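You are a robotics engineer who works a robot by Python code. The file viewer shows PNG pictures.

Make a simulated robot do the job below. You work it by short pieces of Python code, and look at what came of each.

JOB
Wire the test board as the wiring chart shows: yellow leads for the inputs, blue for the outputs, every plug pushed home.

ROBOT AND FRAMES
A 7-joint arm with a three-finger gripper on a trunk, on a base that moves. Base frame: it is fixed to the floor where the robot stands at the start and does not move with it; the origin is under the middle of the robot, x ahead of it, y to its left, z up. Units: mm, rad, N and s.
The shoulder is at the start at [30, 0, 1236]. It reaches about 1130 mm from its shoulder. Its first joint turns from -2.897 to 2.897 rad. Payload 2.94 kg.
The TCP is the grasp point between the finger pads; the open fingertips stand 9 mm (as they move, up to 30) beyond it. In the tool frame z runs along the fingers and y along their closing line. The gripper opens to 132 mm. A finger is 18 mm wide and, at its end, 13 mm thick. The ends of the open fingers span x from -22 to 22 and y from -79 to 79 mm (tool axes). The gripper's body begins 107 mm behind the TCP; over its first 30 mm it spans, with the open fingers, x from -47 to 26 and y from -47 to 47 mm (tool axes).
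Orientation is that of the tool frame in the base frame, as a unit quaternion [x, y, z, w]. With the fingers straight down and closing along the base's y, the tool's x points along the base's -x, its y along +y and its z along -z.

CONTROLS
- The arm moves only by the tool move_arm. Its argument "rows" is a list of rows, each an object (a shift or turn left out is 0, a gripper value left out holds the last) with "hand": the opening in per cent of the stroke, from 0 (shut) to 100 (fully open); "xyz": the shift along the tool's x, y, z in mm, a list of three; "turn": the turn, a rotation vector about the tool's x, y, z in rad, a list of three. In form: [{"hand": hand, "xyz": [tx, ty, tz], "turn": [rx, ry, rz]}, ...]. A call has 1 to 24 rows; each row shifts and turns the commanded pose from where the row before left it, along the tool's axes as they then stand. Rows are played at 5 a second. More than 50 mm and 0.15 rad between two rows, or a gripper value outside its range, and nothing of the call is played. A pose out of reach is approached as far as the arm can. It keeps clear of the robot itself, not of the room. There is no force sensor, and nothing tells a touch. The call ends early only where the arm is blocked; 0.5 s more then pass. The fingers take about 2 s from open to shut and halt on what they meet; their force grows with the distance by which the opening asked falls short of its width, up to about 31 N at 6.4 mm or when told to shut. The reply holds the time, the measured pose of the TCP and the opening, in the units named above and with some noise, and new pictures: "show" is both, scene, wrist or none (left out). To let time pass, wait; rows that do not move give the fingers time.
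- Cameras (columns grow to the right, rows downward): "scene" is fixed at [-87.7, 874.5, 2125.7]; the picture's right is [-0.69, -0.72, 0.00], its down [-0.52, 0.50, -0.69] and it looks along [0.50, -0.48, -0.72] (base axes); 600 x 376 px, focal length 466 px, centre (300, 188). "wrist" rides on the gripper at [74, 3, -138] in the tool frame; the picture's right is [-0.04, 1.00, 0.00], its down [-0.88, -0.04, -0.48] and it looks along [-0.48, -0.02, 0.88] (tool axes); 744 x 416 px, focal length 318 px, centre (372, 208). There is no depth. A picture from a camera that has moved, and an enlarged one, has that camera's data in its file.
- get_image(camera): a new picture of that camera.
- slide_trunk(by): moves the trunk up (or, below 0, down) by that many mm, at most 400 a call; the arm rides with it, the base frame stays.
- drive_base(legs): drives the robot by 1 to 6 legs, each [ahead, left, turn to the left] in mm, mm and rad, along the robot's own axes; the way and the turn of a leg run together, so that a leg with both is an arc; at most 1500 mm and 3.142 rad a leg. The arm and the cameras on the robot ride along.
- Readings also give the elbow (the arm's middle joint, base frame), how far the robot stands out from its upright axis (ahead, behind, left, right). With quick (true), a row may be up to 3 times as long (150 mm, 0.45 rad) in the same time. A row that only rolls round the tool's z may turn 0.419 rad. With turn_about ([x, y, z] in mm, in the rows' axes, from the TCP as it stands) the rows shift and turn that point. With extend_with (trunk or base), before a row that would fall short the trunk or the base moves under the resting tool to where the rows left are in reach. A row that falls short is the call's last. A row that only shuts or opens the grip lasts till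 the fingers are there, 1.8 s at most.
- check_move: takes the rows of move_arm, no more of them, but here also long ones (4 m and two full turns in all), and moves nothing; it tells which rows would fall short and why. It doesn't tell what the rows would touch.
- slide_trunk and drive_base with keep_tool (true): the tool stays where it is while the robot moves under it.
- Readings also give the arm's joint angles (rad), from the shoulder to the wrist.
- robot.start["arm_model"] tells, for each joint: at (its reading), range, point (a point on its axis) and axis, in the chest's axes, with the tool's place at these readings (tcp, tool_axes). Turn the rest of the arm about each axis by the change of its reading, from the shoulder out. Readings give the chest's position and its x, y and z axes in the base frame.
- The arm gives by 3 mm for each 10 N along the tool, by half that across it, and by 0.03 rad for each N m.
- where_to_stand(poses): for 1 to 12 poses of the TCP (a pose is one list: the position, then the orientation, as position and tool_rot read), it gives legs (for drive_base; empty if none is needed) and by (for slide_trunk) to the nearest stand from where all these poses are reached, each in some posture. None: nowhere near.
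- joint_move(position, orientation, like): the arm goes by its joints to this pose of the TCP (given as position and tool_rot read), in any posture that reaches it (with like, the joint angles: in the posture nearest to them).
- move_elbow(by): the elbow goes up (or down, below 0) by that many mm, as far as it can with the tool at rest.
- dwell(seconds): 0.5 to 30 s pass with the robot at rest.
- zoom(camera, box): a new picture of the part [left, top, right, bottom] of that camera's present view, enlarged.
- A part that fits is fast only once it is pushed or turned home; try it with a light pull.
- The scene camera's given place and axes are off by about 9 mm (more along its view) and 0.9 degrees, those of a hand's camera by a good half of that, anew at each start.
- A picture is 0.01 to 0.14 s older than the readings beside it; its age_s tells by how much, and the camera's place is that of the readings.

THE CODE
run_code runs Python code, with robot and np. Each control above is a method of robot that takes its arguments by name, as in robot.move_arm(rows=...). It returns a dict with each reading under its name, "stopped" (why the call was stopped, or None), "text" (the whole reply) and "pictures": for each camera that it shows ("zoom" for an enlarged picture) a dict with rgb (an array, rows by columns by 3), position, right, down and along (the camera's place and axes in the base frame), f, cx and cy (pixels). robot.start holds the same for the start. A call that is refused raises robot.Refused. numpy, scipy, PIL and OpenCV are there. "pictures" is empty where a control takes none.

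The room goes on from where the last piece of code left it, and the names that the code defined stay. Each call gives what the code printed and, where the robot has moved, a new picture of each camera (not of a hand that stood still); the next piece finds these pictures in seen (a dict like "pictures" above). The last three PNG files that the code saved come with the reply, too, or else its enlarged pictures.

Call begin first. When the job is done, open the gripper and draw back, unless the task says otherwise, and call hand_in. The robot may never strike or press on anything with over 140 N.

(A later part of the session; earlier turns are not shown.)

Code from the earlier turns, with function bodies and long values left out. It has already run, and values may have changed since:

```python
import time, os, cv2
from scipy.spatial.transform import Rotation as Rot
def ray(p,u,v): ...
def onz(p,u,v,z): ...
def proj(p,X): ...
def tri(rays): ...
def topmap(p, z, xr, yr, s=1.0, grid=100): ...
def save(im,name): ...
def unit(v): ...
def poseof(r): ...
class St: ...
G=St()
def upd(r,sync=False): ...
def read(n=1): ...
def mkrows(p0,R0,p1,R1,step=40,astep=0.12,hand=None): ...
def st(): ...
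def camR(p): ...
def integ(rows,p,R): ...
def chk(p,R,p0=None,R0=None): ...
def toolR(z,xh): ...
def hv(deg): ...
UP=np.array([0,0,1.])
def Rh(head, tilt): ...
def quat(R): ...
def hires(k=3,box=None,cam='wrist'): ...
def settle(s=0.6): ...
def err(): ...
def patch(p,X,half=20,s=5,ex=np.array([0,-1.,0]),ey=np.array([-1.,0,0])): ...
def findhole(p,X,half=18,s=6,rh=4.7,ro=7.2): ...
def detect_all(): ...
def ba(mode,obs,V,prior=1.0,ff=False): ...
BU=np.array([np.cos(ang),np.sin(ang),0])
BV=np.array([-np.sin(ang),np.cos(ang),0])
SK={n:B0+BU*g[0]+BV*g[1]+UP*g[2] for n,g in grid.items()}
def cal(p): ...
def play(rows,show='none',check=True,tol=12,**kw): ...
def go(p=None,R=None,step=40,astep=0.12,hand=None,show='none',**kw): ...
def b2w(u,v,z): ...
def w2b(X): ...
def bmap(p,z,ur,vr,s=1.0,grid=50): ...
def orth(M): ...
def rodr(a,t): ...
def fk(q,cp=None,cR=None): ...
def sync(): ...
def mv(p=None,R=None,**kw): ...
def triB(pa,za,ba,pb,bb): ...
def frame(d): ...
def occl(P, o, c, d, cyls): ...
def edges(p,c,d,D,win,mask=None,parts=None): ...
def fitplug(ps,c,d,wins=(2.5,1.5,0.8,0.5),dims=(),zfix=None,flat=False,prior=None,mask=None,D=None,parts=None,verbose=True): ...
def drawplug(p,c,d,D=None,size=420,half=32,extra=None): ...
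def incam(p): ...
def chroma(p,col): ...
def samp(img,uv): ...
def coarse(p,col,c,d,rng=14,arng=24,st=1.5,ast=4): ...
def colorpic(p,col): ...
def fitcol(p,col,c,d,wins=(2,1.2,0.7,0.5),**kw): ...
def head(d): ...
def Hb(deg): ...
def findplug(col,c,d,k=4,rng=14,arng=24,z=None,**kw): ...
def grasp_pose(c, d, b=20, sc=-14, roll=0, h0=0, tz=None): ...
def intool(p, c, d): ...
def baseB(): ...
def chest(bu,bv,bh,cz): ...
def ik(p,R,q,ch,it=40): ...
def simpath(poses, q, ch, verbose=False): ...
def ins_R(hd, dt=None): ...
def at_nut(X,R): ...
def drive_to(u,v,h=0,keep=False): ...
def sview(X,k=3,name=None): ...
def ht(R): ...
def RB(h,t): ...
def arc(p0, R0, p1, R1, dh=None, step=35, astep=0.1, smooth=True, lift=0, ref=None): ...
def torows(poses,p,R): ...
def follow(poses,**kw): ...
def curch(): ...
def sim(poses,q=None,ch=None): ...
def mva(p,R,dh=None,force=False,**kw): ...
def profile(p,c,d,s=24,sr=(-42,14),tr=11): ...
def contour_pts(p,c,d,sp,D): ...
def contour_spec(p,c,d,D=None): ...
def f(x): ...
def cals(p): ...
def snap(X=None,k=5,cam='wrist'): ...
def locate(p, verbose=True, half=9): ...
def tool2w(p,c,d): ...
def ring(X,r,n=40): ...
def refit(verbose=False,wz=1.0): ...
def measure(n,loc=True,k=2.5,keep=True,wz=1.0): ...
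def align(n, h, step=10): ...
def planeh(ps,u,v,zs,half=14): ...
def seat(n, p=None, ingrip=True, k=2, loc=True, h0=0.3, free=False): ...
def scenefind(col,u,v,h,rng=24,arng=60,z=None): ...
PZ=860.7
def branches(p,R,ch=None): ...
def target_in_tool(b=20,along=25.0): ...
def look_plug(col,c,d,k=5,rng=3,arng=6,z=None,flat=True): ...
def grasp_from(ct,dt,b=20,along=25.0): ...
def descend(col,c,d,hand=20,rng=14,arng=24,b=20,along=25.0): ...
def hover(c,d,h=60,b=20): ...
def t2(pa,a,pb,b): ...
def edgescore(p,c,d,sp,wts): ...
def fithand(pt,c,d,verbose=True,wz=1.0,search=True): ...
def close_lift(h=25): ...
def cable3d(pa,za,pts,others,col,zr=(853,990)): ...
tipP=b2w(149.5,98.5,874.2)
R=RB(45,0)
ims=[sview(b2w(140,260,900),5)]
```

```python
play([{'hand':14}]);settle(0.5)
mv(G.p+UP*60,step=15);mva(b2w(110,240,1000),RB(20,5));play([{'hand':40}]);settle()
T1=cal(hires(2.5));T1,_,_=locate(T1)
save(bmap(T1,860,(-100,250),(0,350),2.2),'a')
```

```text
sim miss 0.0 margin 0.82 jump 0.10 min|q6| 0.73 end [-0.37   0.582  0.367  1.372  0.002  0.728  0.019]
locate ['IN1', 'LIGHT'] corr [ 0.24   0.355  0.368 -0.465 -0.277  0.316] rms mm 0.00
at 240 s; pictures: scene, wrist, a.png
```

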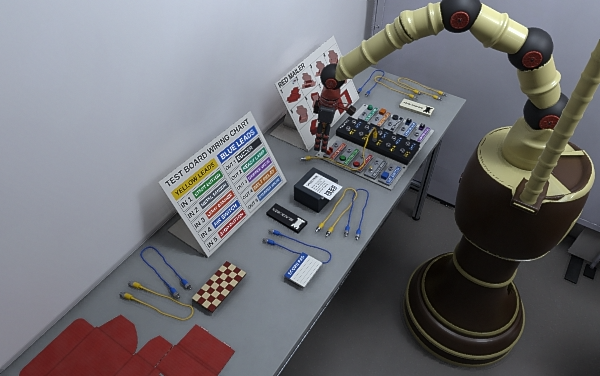

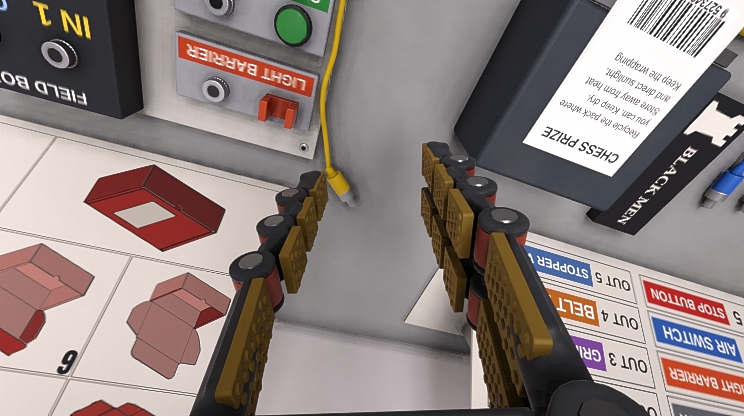

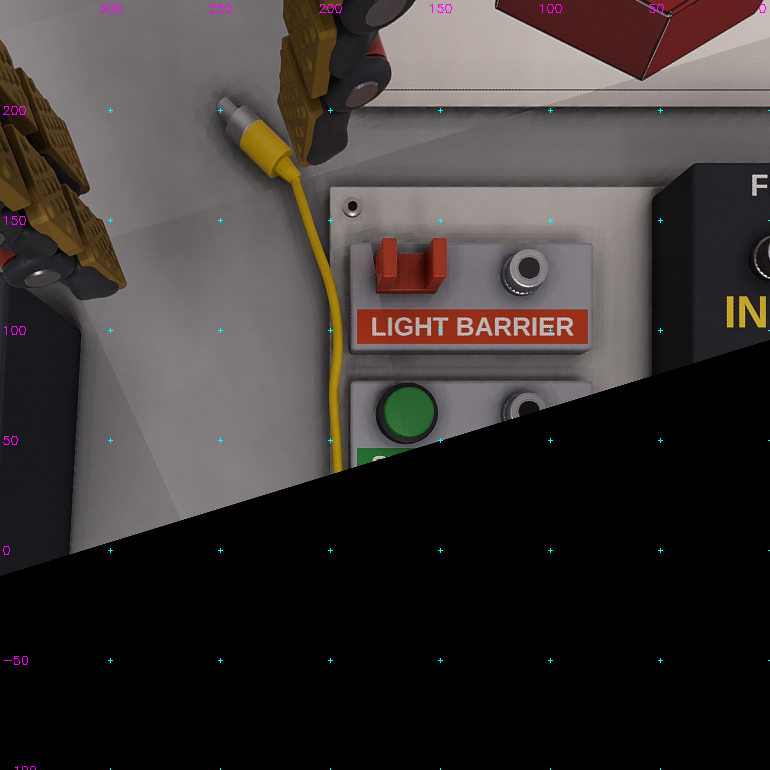

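```python
lib12=r'''
GP=dict(b=20,roll=10,ef=9.3,sc=14.0,hand=17)
def target_in_tool():
    a=np.radians(GP['b']);d=np.array([-np.cos(a),0,np.sin(a)]);n=np.array([np.sin(a),0,np.cos(a)])
    off=22*np.sin(a)+29.0*np.cos(a)-GP['ef']
    return d*(off*np.tan(a)+GP['sc'])+n*off+np.array([0,0.7,0]),d
def graspR(d):
    dh=unit([d[0],d[1],0]);return Rot.from_rotvec(dh*np.radians(GP['roll'])).as_matrix()@Rh(head(d),GP['b'])
def grasp_from(ct,dt):
    cw=G.p+G.R@ct;R=graspR(G.R@dt);return cw-R@target_in_tool()[0],R
def hover(c,d,h=60):
    R=graspR(d);return c-R@target_in_tool()[0]+UP*h,R
def depth(ct,dt):
    n=unit([dt[2],0,-dt[0]]);f=lambda x:(np.array([x,0,29.])-ct)@n
    return 'depth past axis: outer finger %.1f thumb %.1f third %.1f; nut ahead of centre %.1f'%(f(22),f(9),f(-4),ct[0]/dt[0])
def descend(col,c,d,rng=14,arng=24):
    ims=[]
    c,d,ct,dt=look_plug(col,c,d,3,rng,arng,z=PZ);ims.append(G.im)
    gp,gR=grasp_from(ct,dt);mv(gp+UP*15,gR,hand=GP['hand'],step=25,astep=0.1);settle()
    c,d,ct,dt=look_plug(col,c,d,5,4.5,6);ims.append(G.im)
    gp,gR=grasp_from(ct,dt);mv(gp+UP*4,gR,step=6);settle()
    c,d,ct,dt=look_plug(col,c,d);ims.append(G.im)
    gp,gR=grasp_from(ct,dt);print('last step',gp-G.p);mv(gp-UP*0.3,G.R,step=3);settle();err()
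    c,d,ct,dt=look_plug(col,c,d);ims.append(G.im);c0,d0=target_in_tool()
    print(depth(ct,dt),'side %.2f'%((ct-dt*18-c0)[1]))
    G.ct,G.dt=ct,dt;G.ims=ims;return c,d
def close_lift(h=25,hand=0):
    play([{'hand':13}]);play([{'hand':hand}]);settle(0.5)
    go(G.cp+UP*h,step=10);settle(0.5);G.inside=False
    p,c,d=refit();G.ct,G.dt=c,d;G.im=drawplug(incam(p),c,d,size=330,half=24);print('opening',G.r['opening'],depth(c,d))
'''
exec(lib12)
c=b2w(197,241,PZ);d=Hb(44)
hp,hR=hover(c,d);mva(hp,hR);play([{'hand':GP['hand']}]);settle()
c,d=descend('y',c,d)
save(np.hstack(G.ims),'a');save(sview(c,6),'b')
```

```text
sim miss 0.0 margin 0.79 jump 0.20 min|q6| 0.59 end [-0.194  0.761  0.334  1.282  0.584  0.633 -0.998]
inliers [(112, 119)]
score 1.17 nut [193.12  240.544 860.34 ] head 45.4 pitch -0.0 in tool [10.173 -5.122 86.853] [-0.938  0.028  0.344]
inliers [(107, 113)]
score 1.10 nut [192.84  239.518 860.696] head 45.3 pitch -0.3 in tool [-8.514 -3.656 45.384] [-0.938 -0.004  0.346]
inliers [(106, 113)]
score 1.14 nut [193.19  240.554 859.947] head 45.2 pitch -0.2 in tool [-12.893   0.267  36.454] [-0.937  0.003  0.35 ]
last step [ 0.595  1.369 -4.261]
meas-cmd [ 1.305  1.031 -1.939] rot [-1.731 -0.922 -0.224]
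inliers [(106, 111)]
score 1.13 nut [193.576 239.876 860.808] head 45.4 pitch -0.1 in tool [-12.178   1.152  31.255] [-0.937  0.005  0.35 ]
depth past axis: outer finger 9.8 thumb 5.3 third 0.7; nut ahead of centre 13.0 side 0.37
at 248 s; pictures: scene, wrist, a.png, b.png
```

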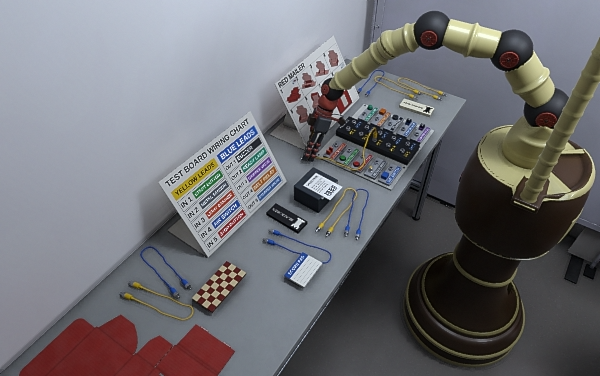

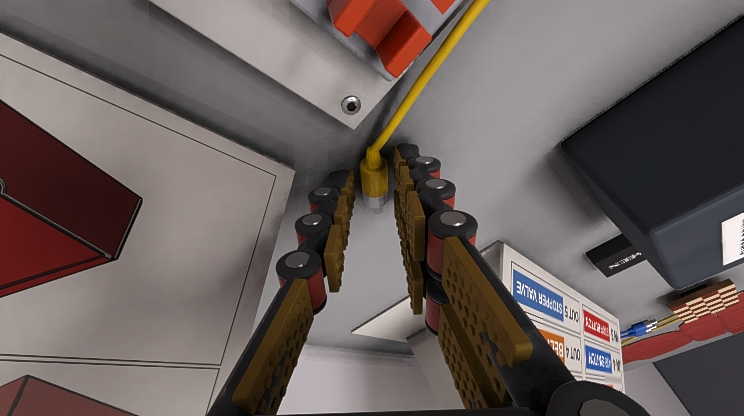

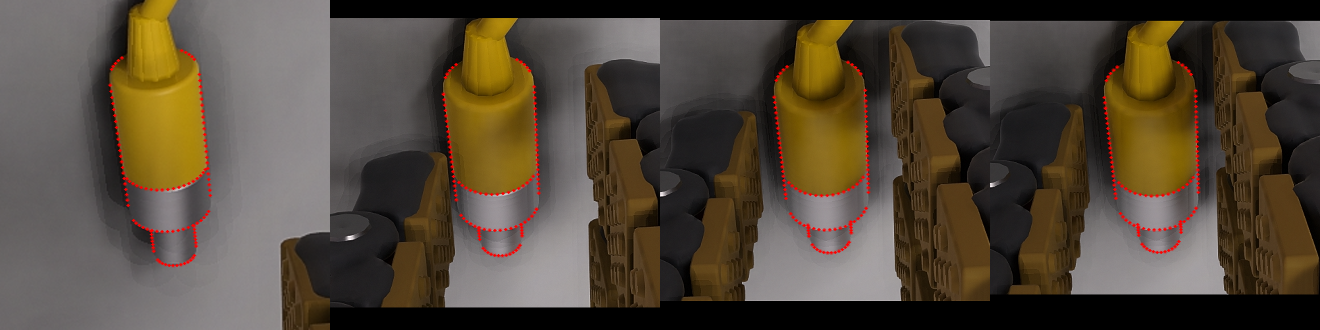

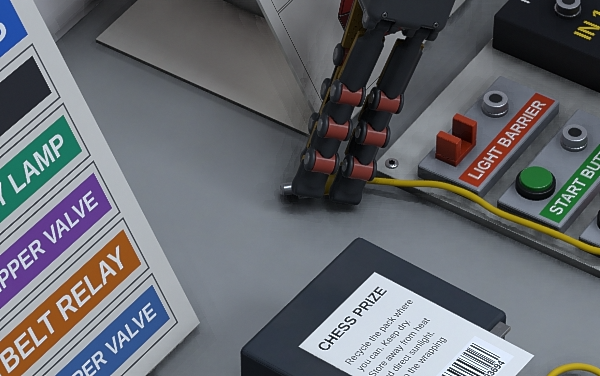

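```python
go(G.cp-d*1.3,step=2);G.ct=G.ct+G.dt*1.3
close_lift(20);ims=[G.im]
for i in range(2):
    settle(5);p,c_,d_=refit();print(G.r['opening'],depth(c_,d_));ims.append(drawplug(incam(p),c_,d_,size=330,half=24))
G.ct,G.dt=c_,d_
save(np.hstack(ims),'a')
```

```text
inliers [(54, 111)]
in hand [-13.141   0.637  31.879] [-0.936  0.006  0.352] moved [ 0.255 -0.521  0.17 ]
opening 14.9 depth past axis: outer finger 9.7 thumb 5.1 third 0.5; nut ahead of centre 14.0
inliers [(56, 111)]
in hand [-13.138   0.668  31.907] [-0.936  0.008  0.353] moved [0.002 0.031 0.028]
14.9 depth past axis: outer finger 9.7 thumb 5.1 third 0.5; nut ahead of centre 14.0
inliers [(56, 111)]
in hand [-13.129   0.716  31.911] [-0.936  0.01   0.353] moved [0.012 0.079 0.031]
14.9 depth past axis: outer finger 9.7 thumb 5.1 third 0.5; nut ahead of centre 14.0
at 262 s; pictures: scene, wrist, a.png
```

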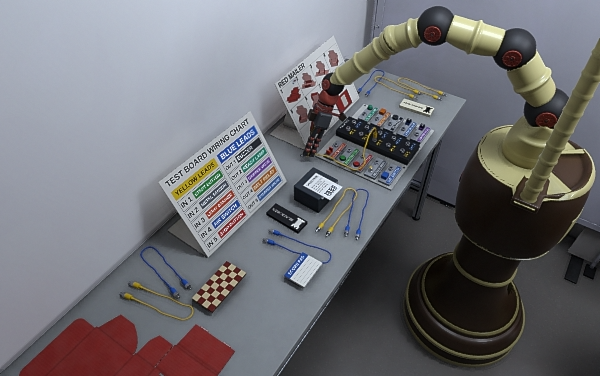

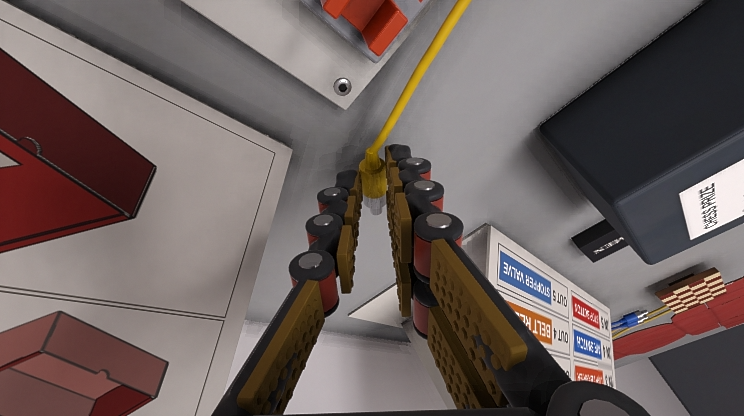

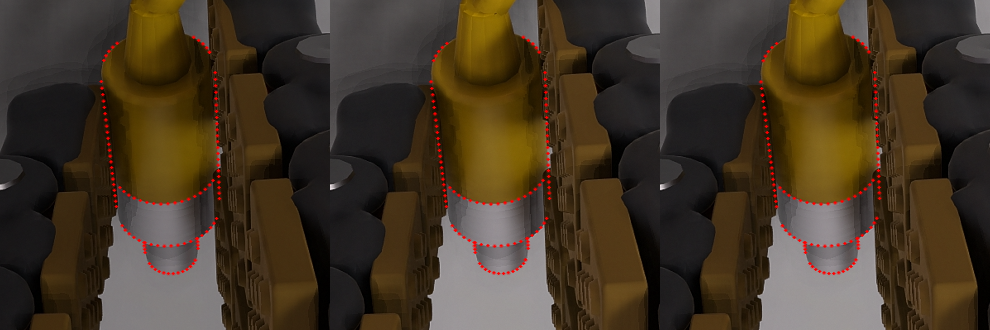

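```python
def nutpos(): return G.p+G.R@G.ct
mva(G.p+UP*60-BU*50,G.R,step=20)
R=RB(105,-25);mva(at_nut(b2w(120,220,975),R),R,dh=60,ref=G.ct,astep=0.12);print(G.r['opening'])
R=ins_R(-20)
mva(at_nut(b2w(115,170,985),R),R,dh=60,ref=G.ct,astep=0.12);settle(0.5);print(G.r['opening'])
mva(at_nut(SK['LIGHT']+UP*60,R),R,step=15);settle(1);st()
e=measure('LIGHT')
save(np.hstack([G.im[:376],sview(b2w(40,150,920),3)]),'a')
```

```text
sim miss 0.0 margin 0.80 jump 0.20 min|q6| 0.57 end [-0.209  0.617  0.395  1.448  0.654  0.567 -1.085]
sim miss 0.0 margin 0.73 jump 0.19 min|q6| 0.59 end [-0.502  0.717  0.309  1.24  -0.494  1.039 -1.042]
14.2
sim miss 0.0 margin 0.76 jump 0.19 min|q6| 0.91 end [-0.617  0.529  0.569  1.807 -2.089  1.084 -0.203]
14.2
sim miss 0.0 margin 0.62 jump 0.38 min|q6| 1.08 end [-0.514  0.616  0.576  1.82  -2.24   1.127 -0.093]
t 272.8 p [ 800.1 -182.5  964.6] z [ 0.93  -0.117 -0.348] x [ 0.344 -0.052  0.938] open 14.2 q [-0.522  0.344  1.03   1.525 -2.189  1.07  -0.195] elb [443.4, -245.8, 1450.4] base [191.2, -458.6, 0.221] trunk [-300.0, 240.0]
locate ['IN1', 'OUT1', 'LIGHT', 'READY', 'IN2', 'OUT2', 'BELT'] corr [ 1.072 -0.012  1.594 -0.827  0.323 -0.263] rms mm 0.01
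inliers [(56, 111)]
in hand [-12.975   0.88   31.954] [-0.936  0.011  0.351] moved [0.153 0.164 0.043]
tip-socket uvz [ 0.341 -0.412 50.141] nut above top 61.14 lean deg [ 0.134 -0.287]
at 273 s; pictures: scene, wrist, a.png
```

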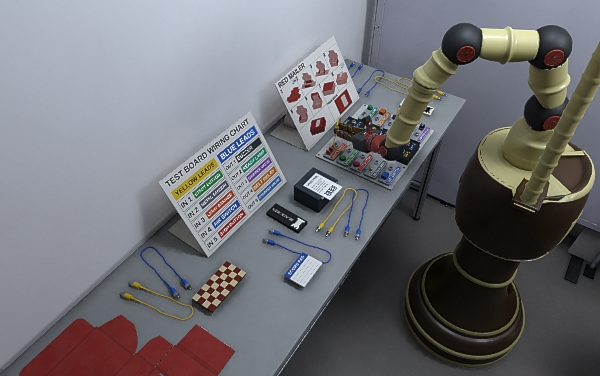

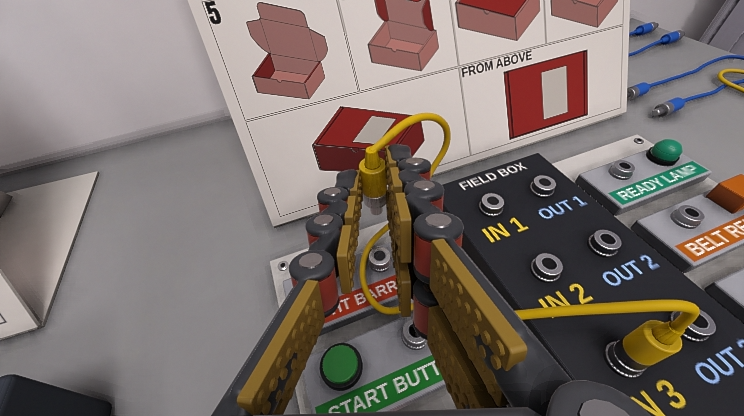

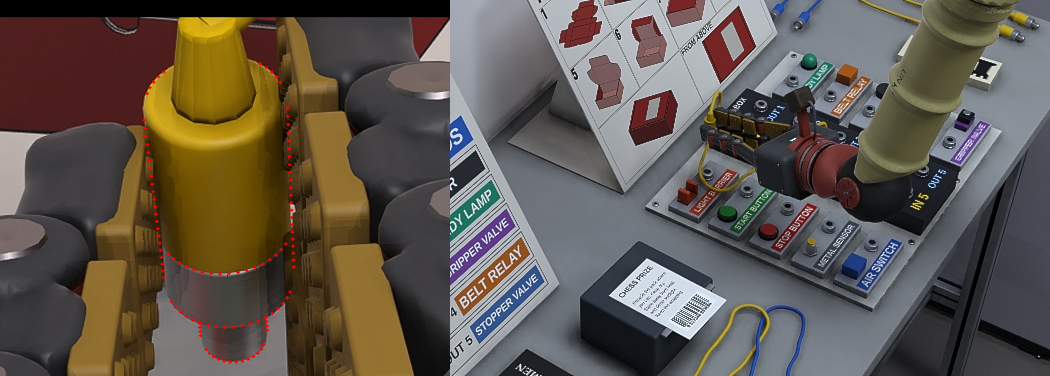

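```python
align('LIGHT',14);e=measure('LIGHT')
save(np.hstack([G.im[:376],sview(SK['LIGHT'],6)]),'a');save(snap(SK['LIGHT'],2.2)['rgb'],'b')
```

```text
locate ['IN1', 'OUT1', 'LIGHT', 'READY', 'IN2', 'OUT2'] corr [ 2.274 -0.558  1.325 -2.307  0.376 -0.16 ] rms mm 0.01
inliers [(55, 111)]
in hand [-12.953   0.847  31.951] [-0.937  0.016  0.349] moved [ 0.022 -0.034 -0.003]
tip-socket uvz [-0.62  -1.294 14.836] nut above top 25.84 lean deg [-0.336 -0.145]
at 275 s; pictures: scene, wrist, a.png, b.png
```

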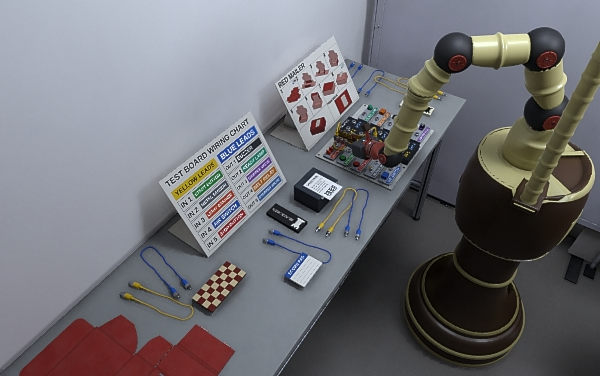

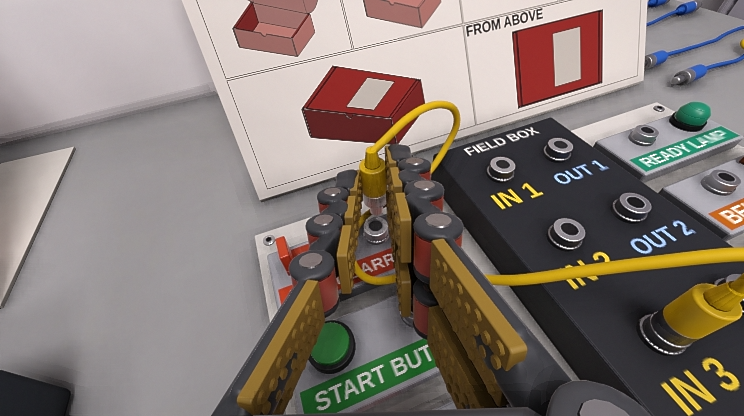

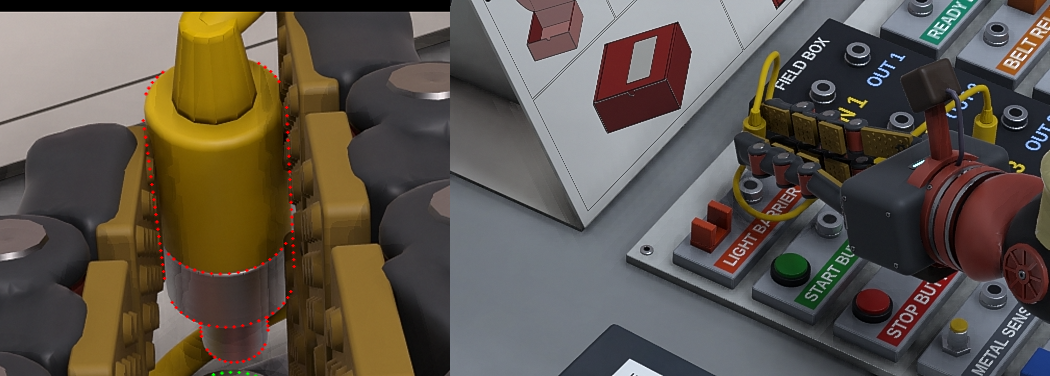

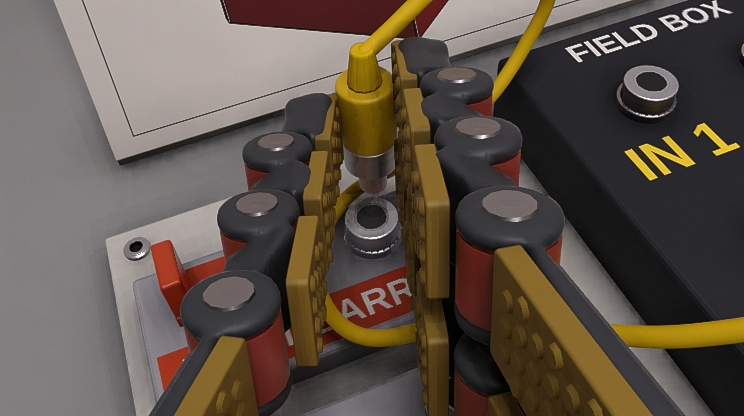

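```python
lib13=r'''
def centre(n,tol=0.45,h=2.0):
    for i in range(4):
        align(n,h,step=5);e=measure(n,k=2)
        if np.hypot(e[0],e[1])<tol and abs(e[2]-h)<1.2: return True
    return np.hypot(e[0],e[1])<0.8
def push(n,deep=4.5):
    ims=[G.im];sync();z0=G.cw[2]-SK[n][2];cz0=G.cp[2];lat=SK[n]-(G.cw+G.dw*11);lat[2]=0
    hc=lambda:z0+G.cp[2]-cz0
    def to(h,lat=0): go(G.cp+UP*(h-hc())+lat,step=1.5);settle(0.5)
    to(7.5,lat);print('lag',G.p-G.cp);g=seat(n,h0=7.5);ims.append(G.im)
    if g>9.6:
        print('pin did not enter');to(13);G.ims=ims;return False
    to(2.0);to(-deep);print('pushed, lag',G.p-G.cp,G.r['opening']);g=seat(n);ims.append(G.im)
    if g>0.35:
        to(-deep-2);print('pushed more, lag',G.p-G.cp);g=seat(n,h0=g)
    if g>0.35:
        print('NOT HOME');to(g);G.ims=ims;return False
    to(2.2);print('pull, lag',G.p-G.cp);g2=seat(n)
    to(-3.5);to(-0.3);G.ims=ims;return g2<0.7
def release(n,back=25,up=8,hand=19):
    play([{'hand':hand}]);settle(0.5);h=unit([G.R[0,2],G.R[1,2],0])
    go(G.cp-G.R[:,2]*back+UP*up,step=8);settle(0.6);G.filled.add(n)
    g=seat(n,ingrip=False,free=True);G.ims.append(G.im);return g
def strip(ims,h=340): return np.hstack([cv2.resize(i,(int(i.shape[1]*h/i.shape[0]),h),interpolation=cv2.INTER_AREA) for i in ims])
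'''
exec(lib13)
ok=centre('LIGHT');print(ok)
if ok: ok=push('LIGHT');print('home',ok)
if ok: release('LIGHT')
save(strip(G.ims),'a')
```

```text
locate ['IN1', 'OUT1', 'READY', 'IN2', 'OUT2'] corr [ 1.423  0.059  1.357 -1.009 -0.174 -0.866] rms mm 0.02
inliers [(55, 111)]
in hand [-12.97    0.858  31.941] [-0.938  0.016  0.347] moved [-0.017  0.011 -0.01 ]
tip-socket uvz [ 1.014 -0.03   2.88 ] nut above top 13.88 lean deg [-0.448 -0.124]
locate ['IN1', 'OUT1', 'READY', 'IN2', 'OUT2'] corr [ 1.642 -0.032  1.245 -2.246  0.74  -1.422] rms mm 0.02
inliers [(57, 113)]
in hand [-12.979   0.871  31.962] [-0.938  0.018  0.347] moved [-0.009  0.013  0.021]
tip-socket uvz [0.029 0.801 2.166] nut above top 13.17 lean deg [-0.142  0.011]
locate ['IN1', 'OUT1', 'READY', 'IN2', 'OUT2'] corr [ 1.628 -0.329  1.158 -2.95   0.615 -0.23 ] rms mm 0.02
inliers [(54, 113)]
in hand [-12.977   0.884  31.944] [-0.938  0.017  0.346] moved [ 0.002  0.013 -0.018]
tip-socket uvz [ 0.986 -0.615  2.549] nut above top 13.55 lean deg [ 0.44  -0.094]
locate ['IN1', 'OUT1', 'READY', 'IN2', 'OUT2'] corr [ 1.883  0.142  0.91  -2.685  1.02   0.9  ] rms mm 0.02
inliers [(55, 113)]
in hand [-12.993   0.88   31.978] [-0.938  0.019  0.347] moved [-0.017 -0.004  0.034]
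tip-socket uvz [-0.639  0.131  1.445] nut above top 12.44 lean deg [-0.308 -0.133]
True
lag [-1.152  0.487  0.745]
LIGHT collar gap 7.11 lean [-0.215 -0.508]
pushed, lag [0.248 1.287 6.145] 14.2
LIGHT collar gap 1.59 lean [-0.362 -0.942]
pushed more, lag [0.148 1.687 7.845]
LIGHT collar gap 1.34 lean [-0.489 -1.221]
NOT HOME
home False
at 289 s; pictures: scene, wrist, a.png
```

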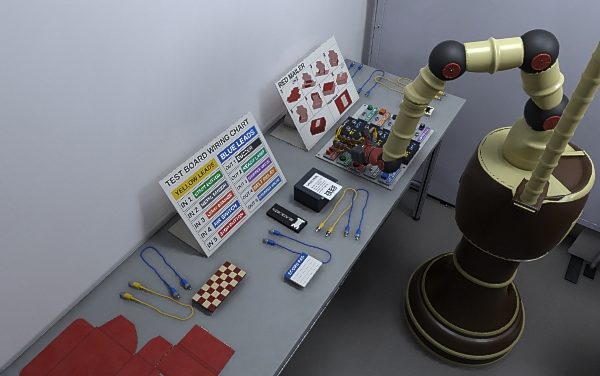

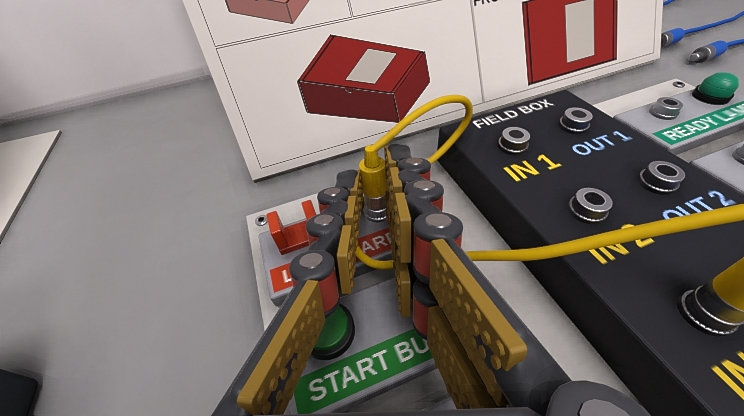

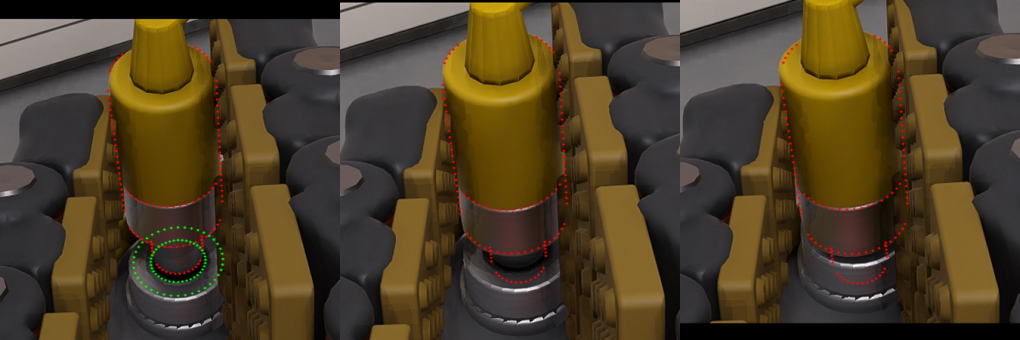

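```python
def regrip_push(n,dz=3.0,fwd=1.0,deep=4.0):
    play([{'hand':16}]);settle(0.4);h=unit([G.R[0,2],G.R[1,2],0])
    go(G.cp+UP*dz+h*fwd,step=2);settle(0.4);g=seat(n,h0=1.0);play([{'hand':0}]);settle(0.5);print('open',G.r['opening'],G.p-G.cp)
    z=G.cp[2]-g
    def to(hh): go(G.cp+UP*(z+hh-G.cp[2]),step=1.5);settle(0.5)
    to(-deep);print('pushed, lag',G.p-G.cp);g=seat(n);G.ims=[G.im]
    if g>0.35: to(g);print('NOT HOME');return False
    to(2.2);print('pull, lag',G.p-G.cp);g2=seat(n);to(-3.5);to(-0.3);return g2<0.7
ok=regrip_push('LIGHT');print(ok)
if ok: release('LIGHT')
save(strip(G.ims),'a')
```

```text
Traceback (most recent call last):
  File "code58", line 10, in <module>
    ok=regrip_push('LIGHT');print(ok)
  File "code58", line 3, in regrip_push
    play([{'hand':16}]);settle(0.4);h=unit([G.R[0,2],G.R[1,2],0])
                        ~~~~~~^^^^^
  File "code9", line 3, in settle
    return upd(robot.dwell(seconds=s))
               ~~~~~~~~~~~^^^^^^^^^^^
Refused: 0.4 is not a number from 0.5 to 30
at 290 s; pictures: scene, wrist
```

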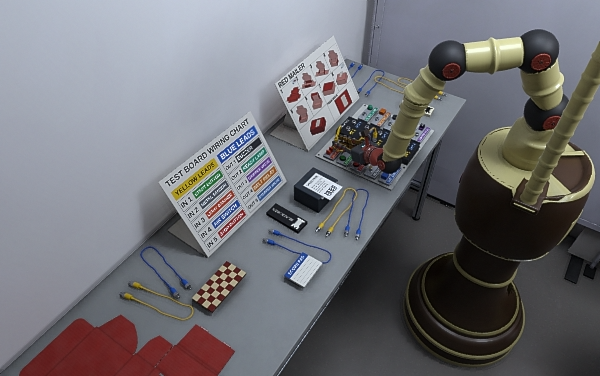

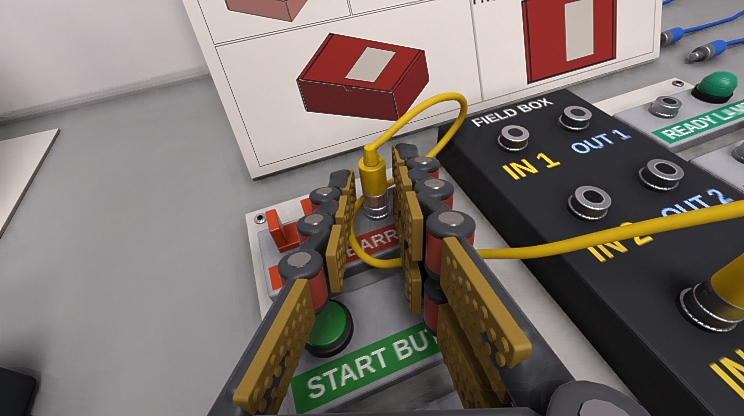

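```python
def settle(s=0.6): return upd(robot.dwell(seconds=max(0.5,s)))
for t in[(-22,7.5,29),(-22,20,29),(-9,-8,29),(-47,30,-107),(-26,47,-107)]: print(t,w2b(tool2w(G.big,np.array(t,float),UP)[0]))
ok=regrip_push('LIGHT');print(ok)
if ok: release('LIGHT')
save(strip(G.ims),'a')
```

```text
(-22, 7.5, 29) [113.614 114.635 875.923]
(-22, 20, 29) [109.23  102.93  875.733]
(-9, -8, 29) [122.941 127.491 888.453]
(-47, 30, -107) [-22.441 141.239 896.136]
(-26, 47, -107) [-22.118 122.644 915.735]
LIGHT collar gap 1.26 lean [-0.382 -1.011]
open 14.6 [-0.244  0.81   0.903]
pushed, lag [-0.344  0.71   5.76 ]
LIGHT collar gap 0.98 lean [-0.039 -0.021]
NOT HOME
False
at 296 s; pictures: scene, wrist, a.png
```

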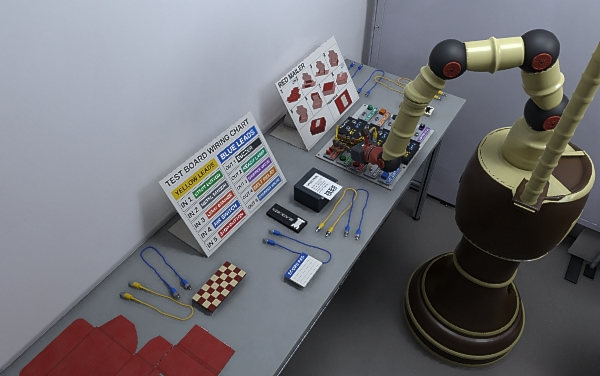

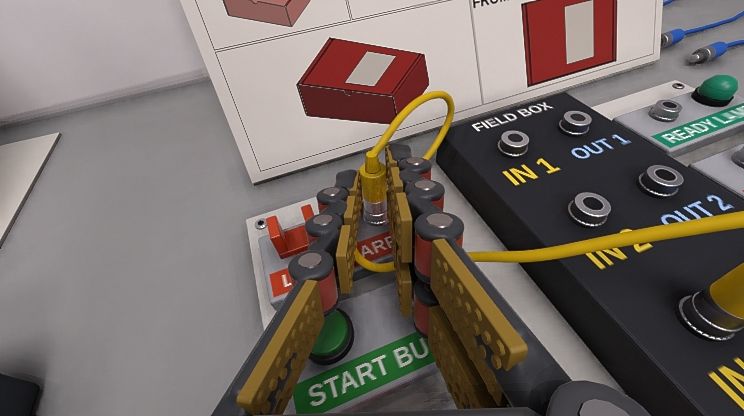

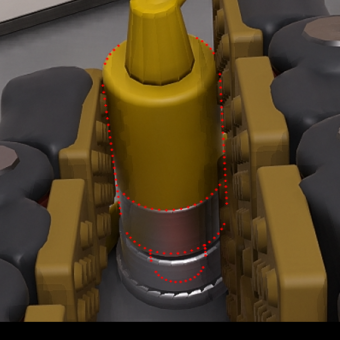

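```python
n='LIGHT';g=seat(n,h0=1.0);zr=G.cp[2];ims=[]
for dz in (1.2,2.4,3.6):
    go(G.cp+UP*(zr+dz-G.cp[2]),step=1.5);settle(0.6);print('cmd %+.1f lag'%dz,G.p-G.cp,end=' ');g2=seat(n,h0=1.0)
    if g2>2.5: break
ims.append(G.im)
for dz in (0,-2,-4,-6):
    go(G.cp+UP*(zr+dz-G.cp[2]),step=1.5);settle(0.6);print('cmd %+.1f lag'%dz,G.p-G.cp,end=' ');g2=seat(n,h0=1.0)
ims.append(G.im)
go(G.cp+UP*(zr-0.5-G.cp[2]),step=1.5);settle(0.6);print(G.p-G.cp);seat(n,h0=1.0);ims.append(G.im)
save(np.hstack(ims),'a')
```

```text
LIGHT collar gap 1.30 lean [-0.07  -0.092]
cmd +1.2 lag [ 0.056  0.71  -0.116] LIGHT collar gap 1.31 lean [-0.058 -0.048]
cmd +2.4 lag [ 0.256  0.51  -1.016] LIGHT collar gap 1.57 lean [-0.032  0.093]
cmd +3.6 lag [ 0.656 -0.69  -4.016] LIGHT collar gap 2.05 lean [0.117 0.606]
cmd +0.0 lag [ 0.556 -0.39  -0.416] LIGHT collar gap 2.08 lean [0.085 0.454]
cmd -2.0 lag [ 0.856 -0.49   1.384] LIGHT collar gap 2.28 lean [0.079 0.466]
cmd -4.0 lag [ 0.956 -0.39   3.284] LIGHT collar gap 2.34 lean [0.06  0.372]
cmd -6.0 lag [2.256 0.71  6.984] LIGHT collar gap 2.78 lean [-0.162 -0.18 ]
[2.356 0.31  1.784]
LIGHT collar gap 2.88 lean [-0.031  0.175]
at 305 s; pictures: scene, wrist, a.png
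```

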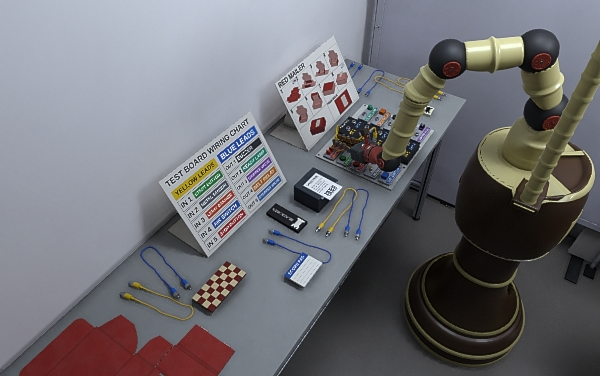

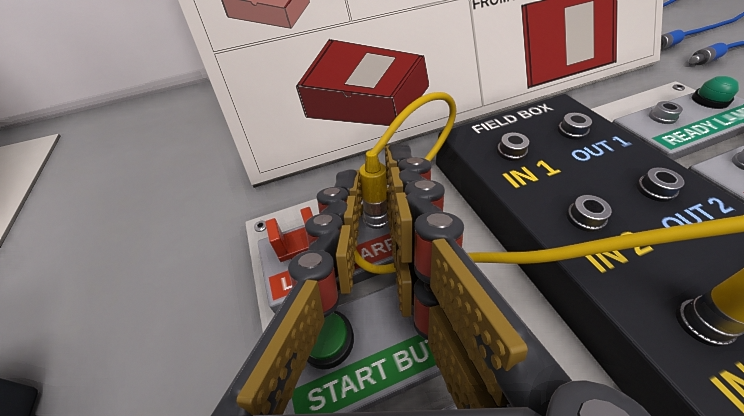

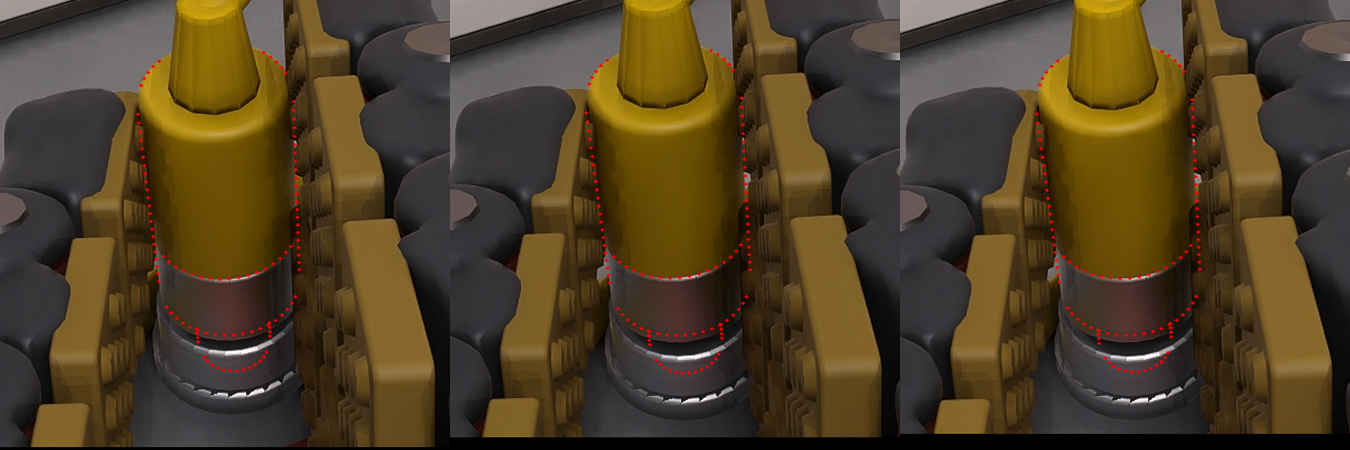

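```python
def freefit(n,ingrip=False,h0=1.0,loc=True,k=2,d0=None):
    if loc:
        big=cal(hires(k));q,x,ob=locate(big,False);G.big=q;G.corr=(q['position']-big['position'],camR(q)@camR(big).T)
    p=dict(snap(SK[n]+UP*12,6));p['position']=p['position']+G.corr[0];p['right'],p['down'],p['along']=(G.corr[1]@camR(p)).T
    c0=SK[n]+UP*h0;y=G.R[:,1]
    def mk(pp,P,E):
        q=P-c0;m=q[:,2]>-1.2
        if ingrip: m&=abs(q@y)<6.3
        return m*1.0
    def pr(c2,d2):
        t=c2+d2*4-SK[n];return [t[0]/0.15,t[1]/0.15]
    c,d,_=fitplug([p],c0,-UP if d0 is None else d0,wins=(2.0,1.2,0.8,0.5,0.4,0.4),mask=mk,prior=pr,parts=('body','ring','rear','front'))
    G.im=drawplug(p,c,d,size=450,half=24);G.ps=p;f=unit([G.R[0,2],G.R[1,2],0]);rt=np.cross(f,UP)
    print(n,'gap %.2f'%(c[2]-SK[n][2]),'off fwd/right',np.array([(c-SK[n])@f,(c-SK[n])@rt]),'top leans fwd/right deg',np.degrees([-d@f,-d@rt]));return c,d
freefit(n,True,2.0);ims=[G.im]
play([{'hand':19}]);settle(0.5);go(G.cp-G.R[:,2]*22+UP*8,step=8);settle(0.6)
freefit(n,False,1.5);ims.append(G.im);ims.append(sview(SK[n],6)[:,100:500])
save(strip(ims,450),'a')
```

```text
inliers [(37, 92)]
LIGHT gap 0.25 off fwd/right [ 0.432 -0.012] top leans fwd/right deg [7.453 0.213]
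inliers [(92, 92)]
LIGHT gap 0.24 off fwd/right [0.169 0.051] top leans fwd/right deg [5.027 0.162]
at 309 s; pictures: scene, wrist, a.png
```

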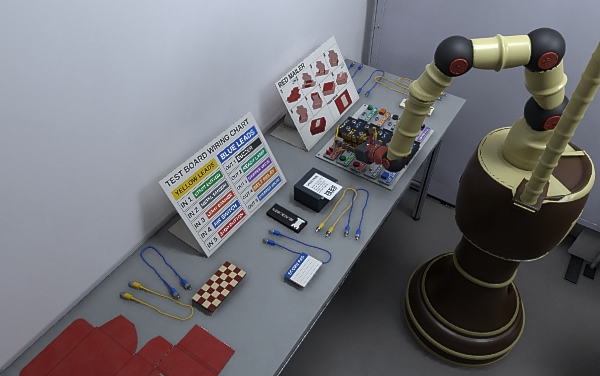

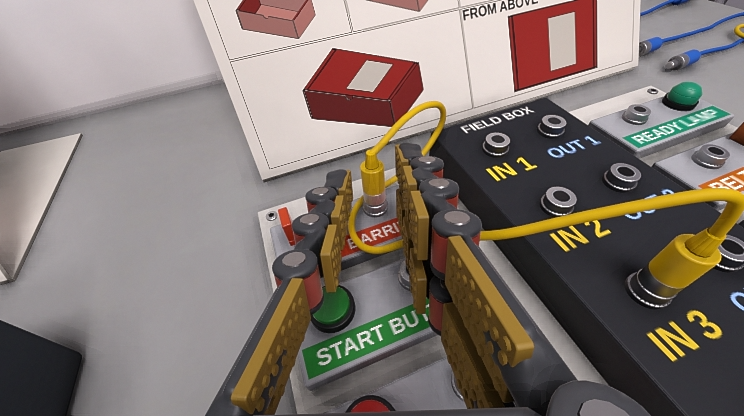

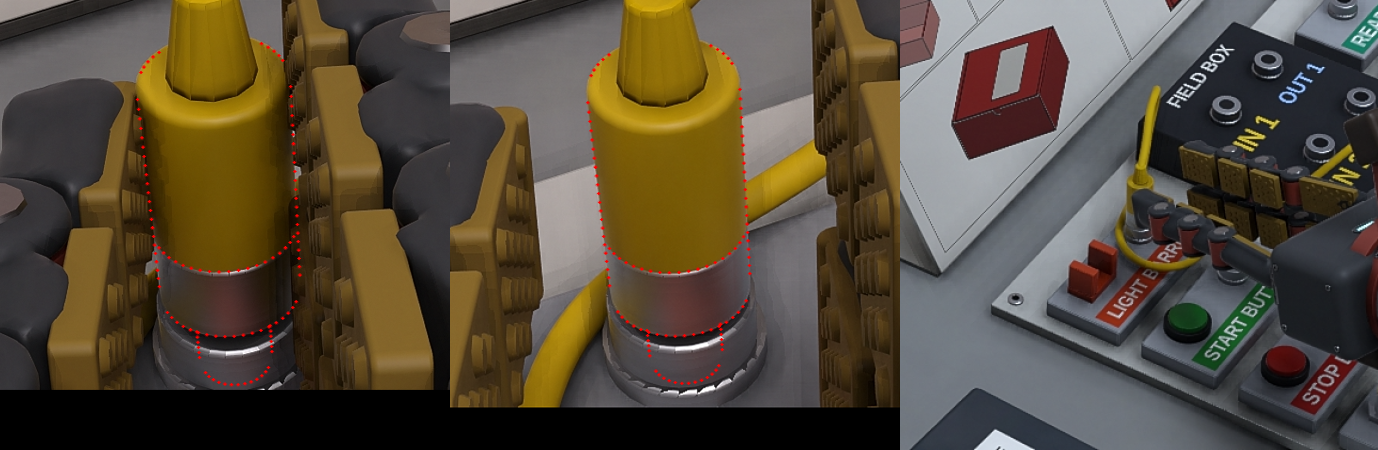

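```python
lib14=r'''
def fr():
    f=unit([G.R[0,2],G.R[1,2],0]);return f,np.cross(f,UP)
def straighten(n,tol=1.3,it=4,d0=None):
    for i in range(it):
        c,d=freefit(n,True,0.3,d0=d0);d0=d;l=-d.copy();l[2]=0
        if np.degrees(np.linalg.norm(l))<tol: break
        go(G.cp-l*17,step=1.5);settle(0.5)
    return c,d
def regrip(n,c,d,sc=15.5,deeper=1.0):
    # fingers (open) round the standing plug
    c0,d0=target_in_tool();nn=np.array([d0[2],0,-d0[0]]);c0=c0+d0*(sc-GP['sc'])-nn*deeper
    ct,dt=intool(G.ps,c,d);mid=ct-dt*19;want=c0-d0*19
    mv(G.p+G.R@(mid-want),step=5);settle(0.6)
    c,d=freefit(n,False,0.3,d0=d);ct,dt=intool(G.ps,c,d);print(depth(ct,dt),'side',(ct-dt*19)[1]-0.7)
    return c,d
'''
exec(lib14)
c,d=freefit(n,False,0.3)
c,d=regrip(n,c,d)
play([{'hand':0}]);settle(0.5);sync();go(G.cp-UP*2.5,step=1.5);settle(0.5)
c,d=straighten(n,d0=d);ims=[G.im]
print(G.p-G.cp)
go(G.cp+UP*2.3,step=1.5);settle(0.5)
play([{'hand':19}]);settle(0.5);go(G.cp-G.R[:,2]*22+UP*8,step=8);settle(0.6)
c,d=freefit(n,False,0.3);ims.append(G.im);save(strip(ims,450),'a')
```

```text
inliers [(92, 92)]
LIGHT gap 0.24 off fwd/right [0.169 0.053] top leans fwd/right deg [5.025 0.16 ]
inliers [(90, 90)]
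LIGHT gap 0.32 off fwd/right [ 0.105 -0.002] top leans fwd/right deg [4.855 0.201]
depth past axis: outer finger 9.0 thumb 5.5 third 2.0; nut ahead of centre 15.2 side 2.601382349967891
inliers [(38, 90)]
LIGHT gap 0.02 off fwd/right [ 0.211 -0.223] top leans fwd/right deg [ 3.341 -1.989]
inliers [(39, 90)]
LIGHT gap 0.03 off fwd/right [ 0.199 -0.212] top leans fwd/right deg [ 3.323 -1.804]
inliers [(20, 92)]
LIGHT gap -0.91 off fwd/right [ 0.381 -0.072] top leans fwd/right deg [ 5.575 -1.382]
inliers [(30, 90)]
LIGHT gap -0.25 off fwd/right [ 0.167 -0.117] top leans fwd/right deg [ 2.709 -0.717]
[3.618 0.988 1.4  ]
inliers [(89, 90)]
LIGHT gap -0.20 off fwd/right [-0.285 -0.03 ] top leans fwd/right deg [-0.843 -0.136]
at 322 s; pictures: scene, wrist, a.png
```

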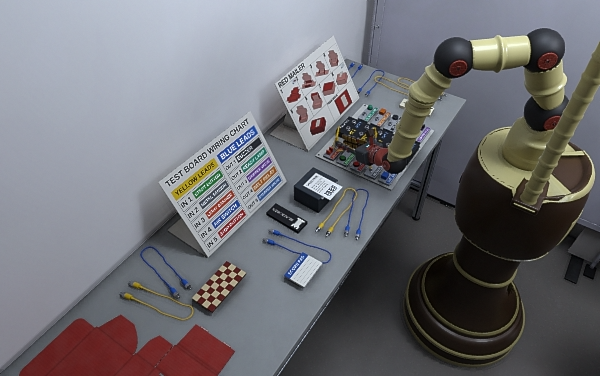

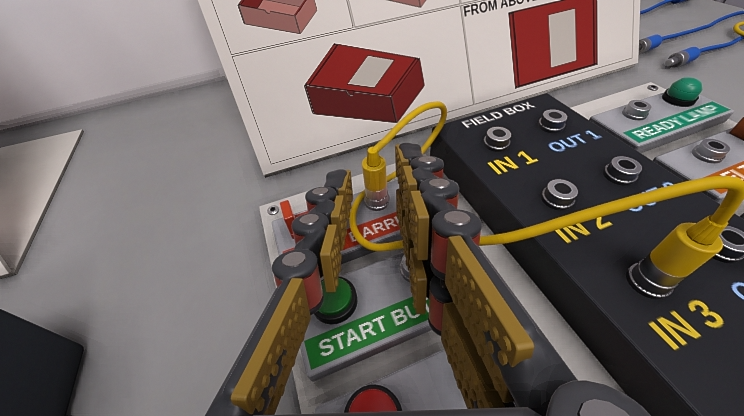

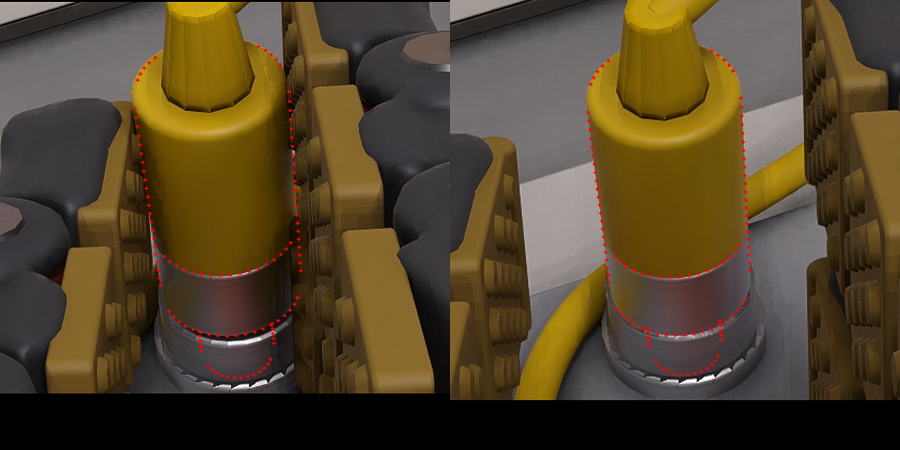

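```python
G.filled.add('LIGHT')
mv(G.p+UP*90-G.R[:,2]*20,step=20)
mva(b2w(0,200,1060),RB(20,-10),dh=-140,astep=0.14);play([{'hand':100}]);settle()
T1=cal(hires(2.5));T1,_,_=locate(T1)
save(bmap(T1,880,(-200,250),(-100,400),1.8),'a');st()
```

```text
sim miss 0.0 margin 0.66 jump 0.39 min|q6| 1.02 end [-0.37   0.4    0.416  1.48   0.008  1.017  0.014]
locate ['OUT1', 'READY', 'IN2', 'OUT2', 'START', 'BELT', 'OUT3', 'STOP', 'BUZZ', 'IN4', 'METAL'] corr [-0.946  0.18   1.749  0.564 -0.594  0.606] rms mm 0.02
t 331.1 p [ 691.9 -129.9 1060.1] z [-0.151 -0.092 -0.984] x [-0.826 -0.535  0.177] open 132.1 q [-0.372  0.312  0.569  1.388  0.01   1.045  0.014] elb [442.1, -304.6, 1561.6] base [191.2, -458.6, 0.221] trunk [-300.0, 240.0]
at 331 s; pictures: scene, wrist, a.png
```

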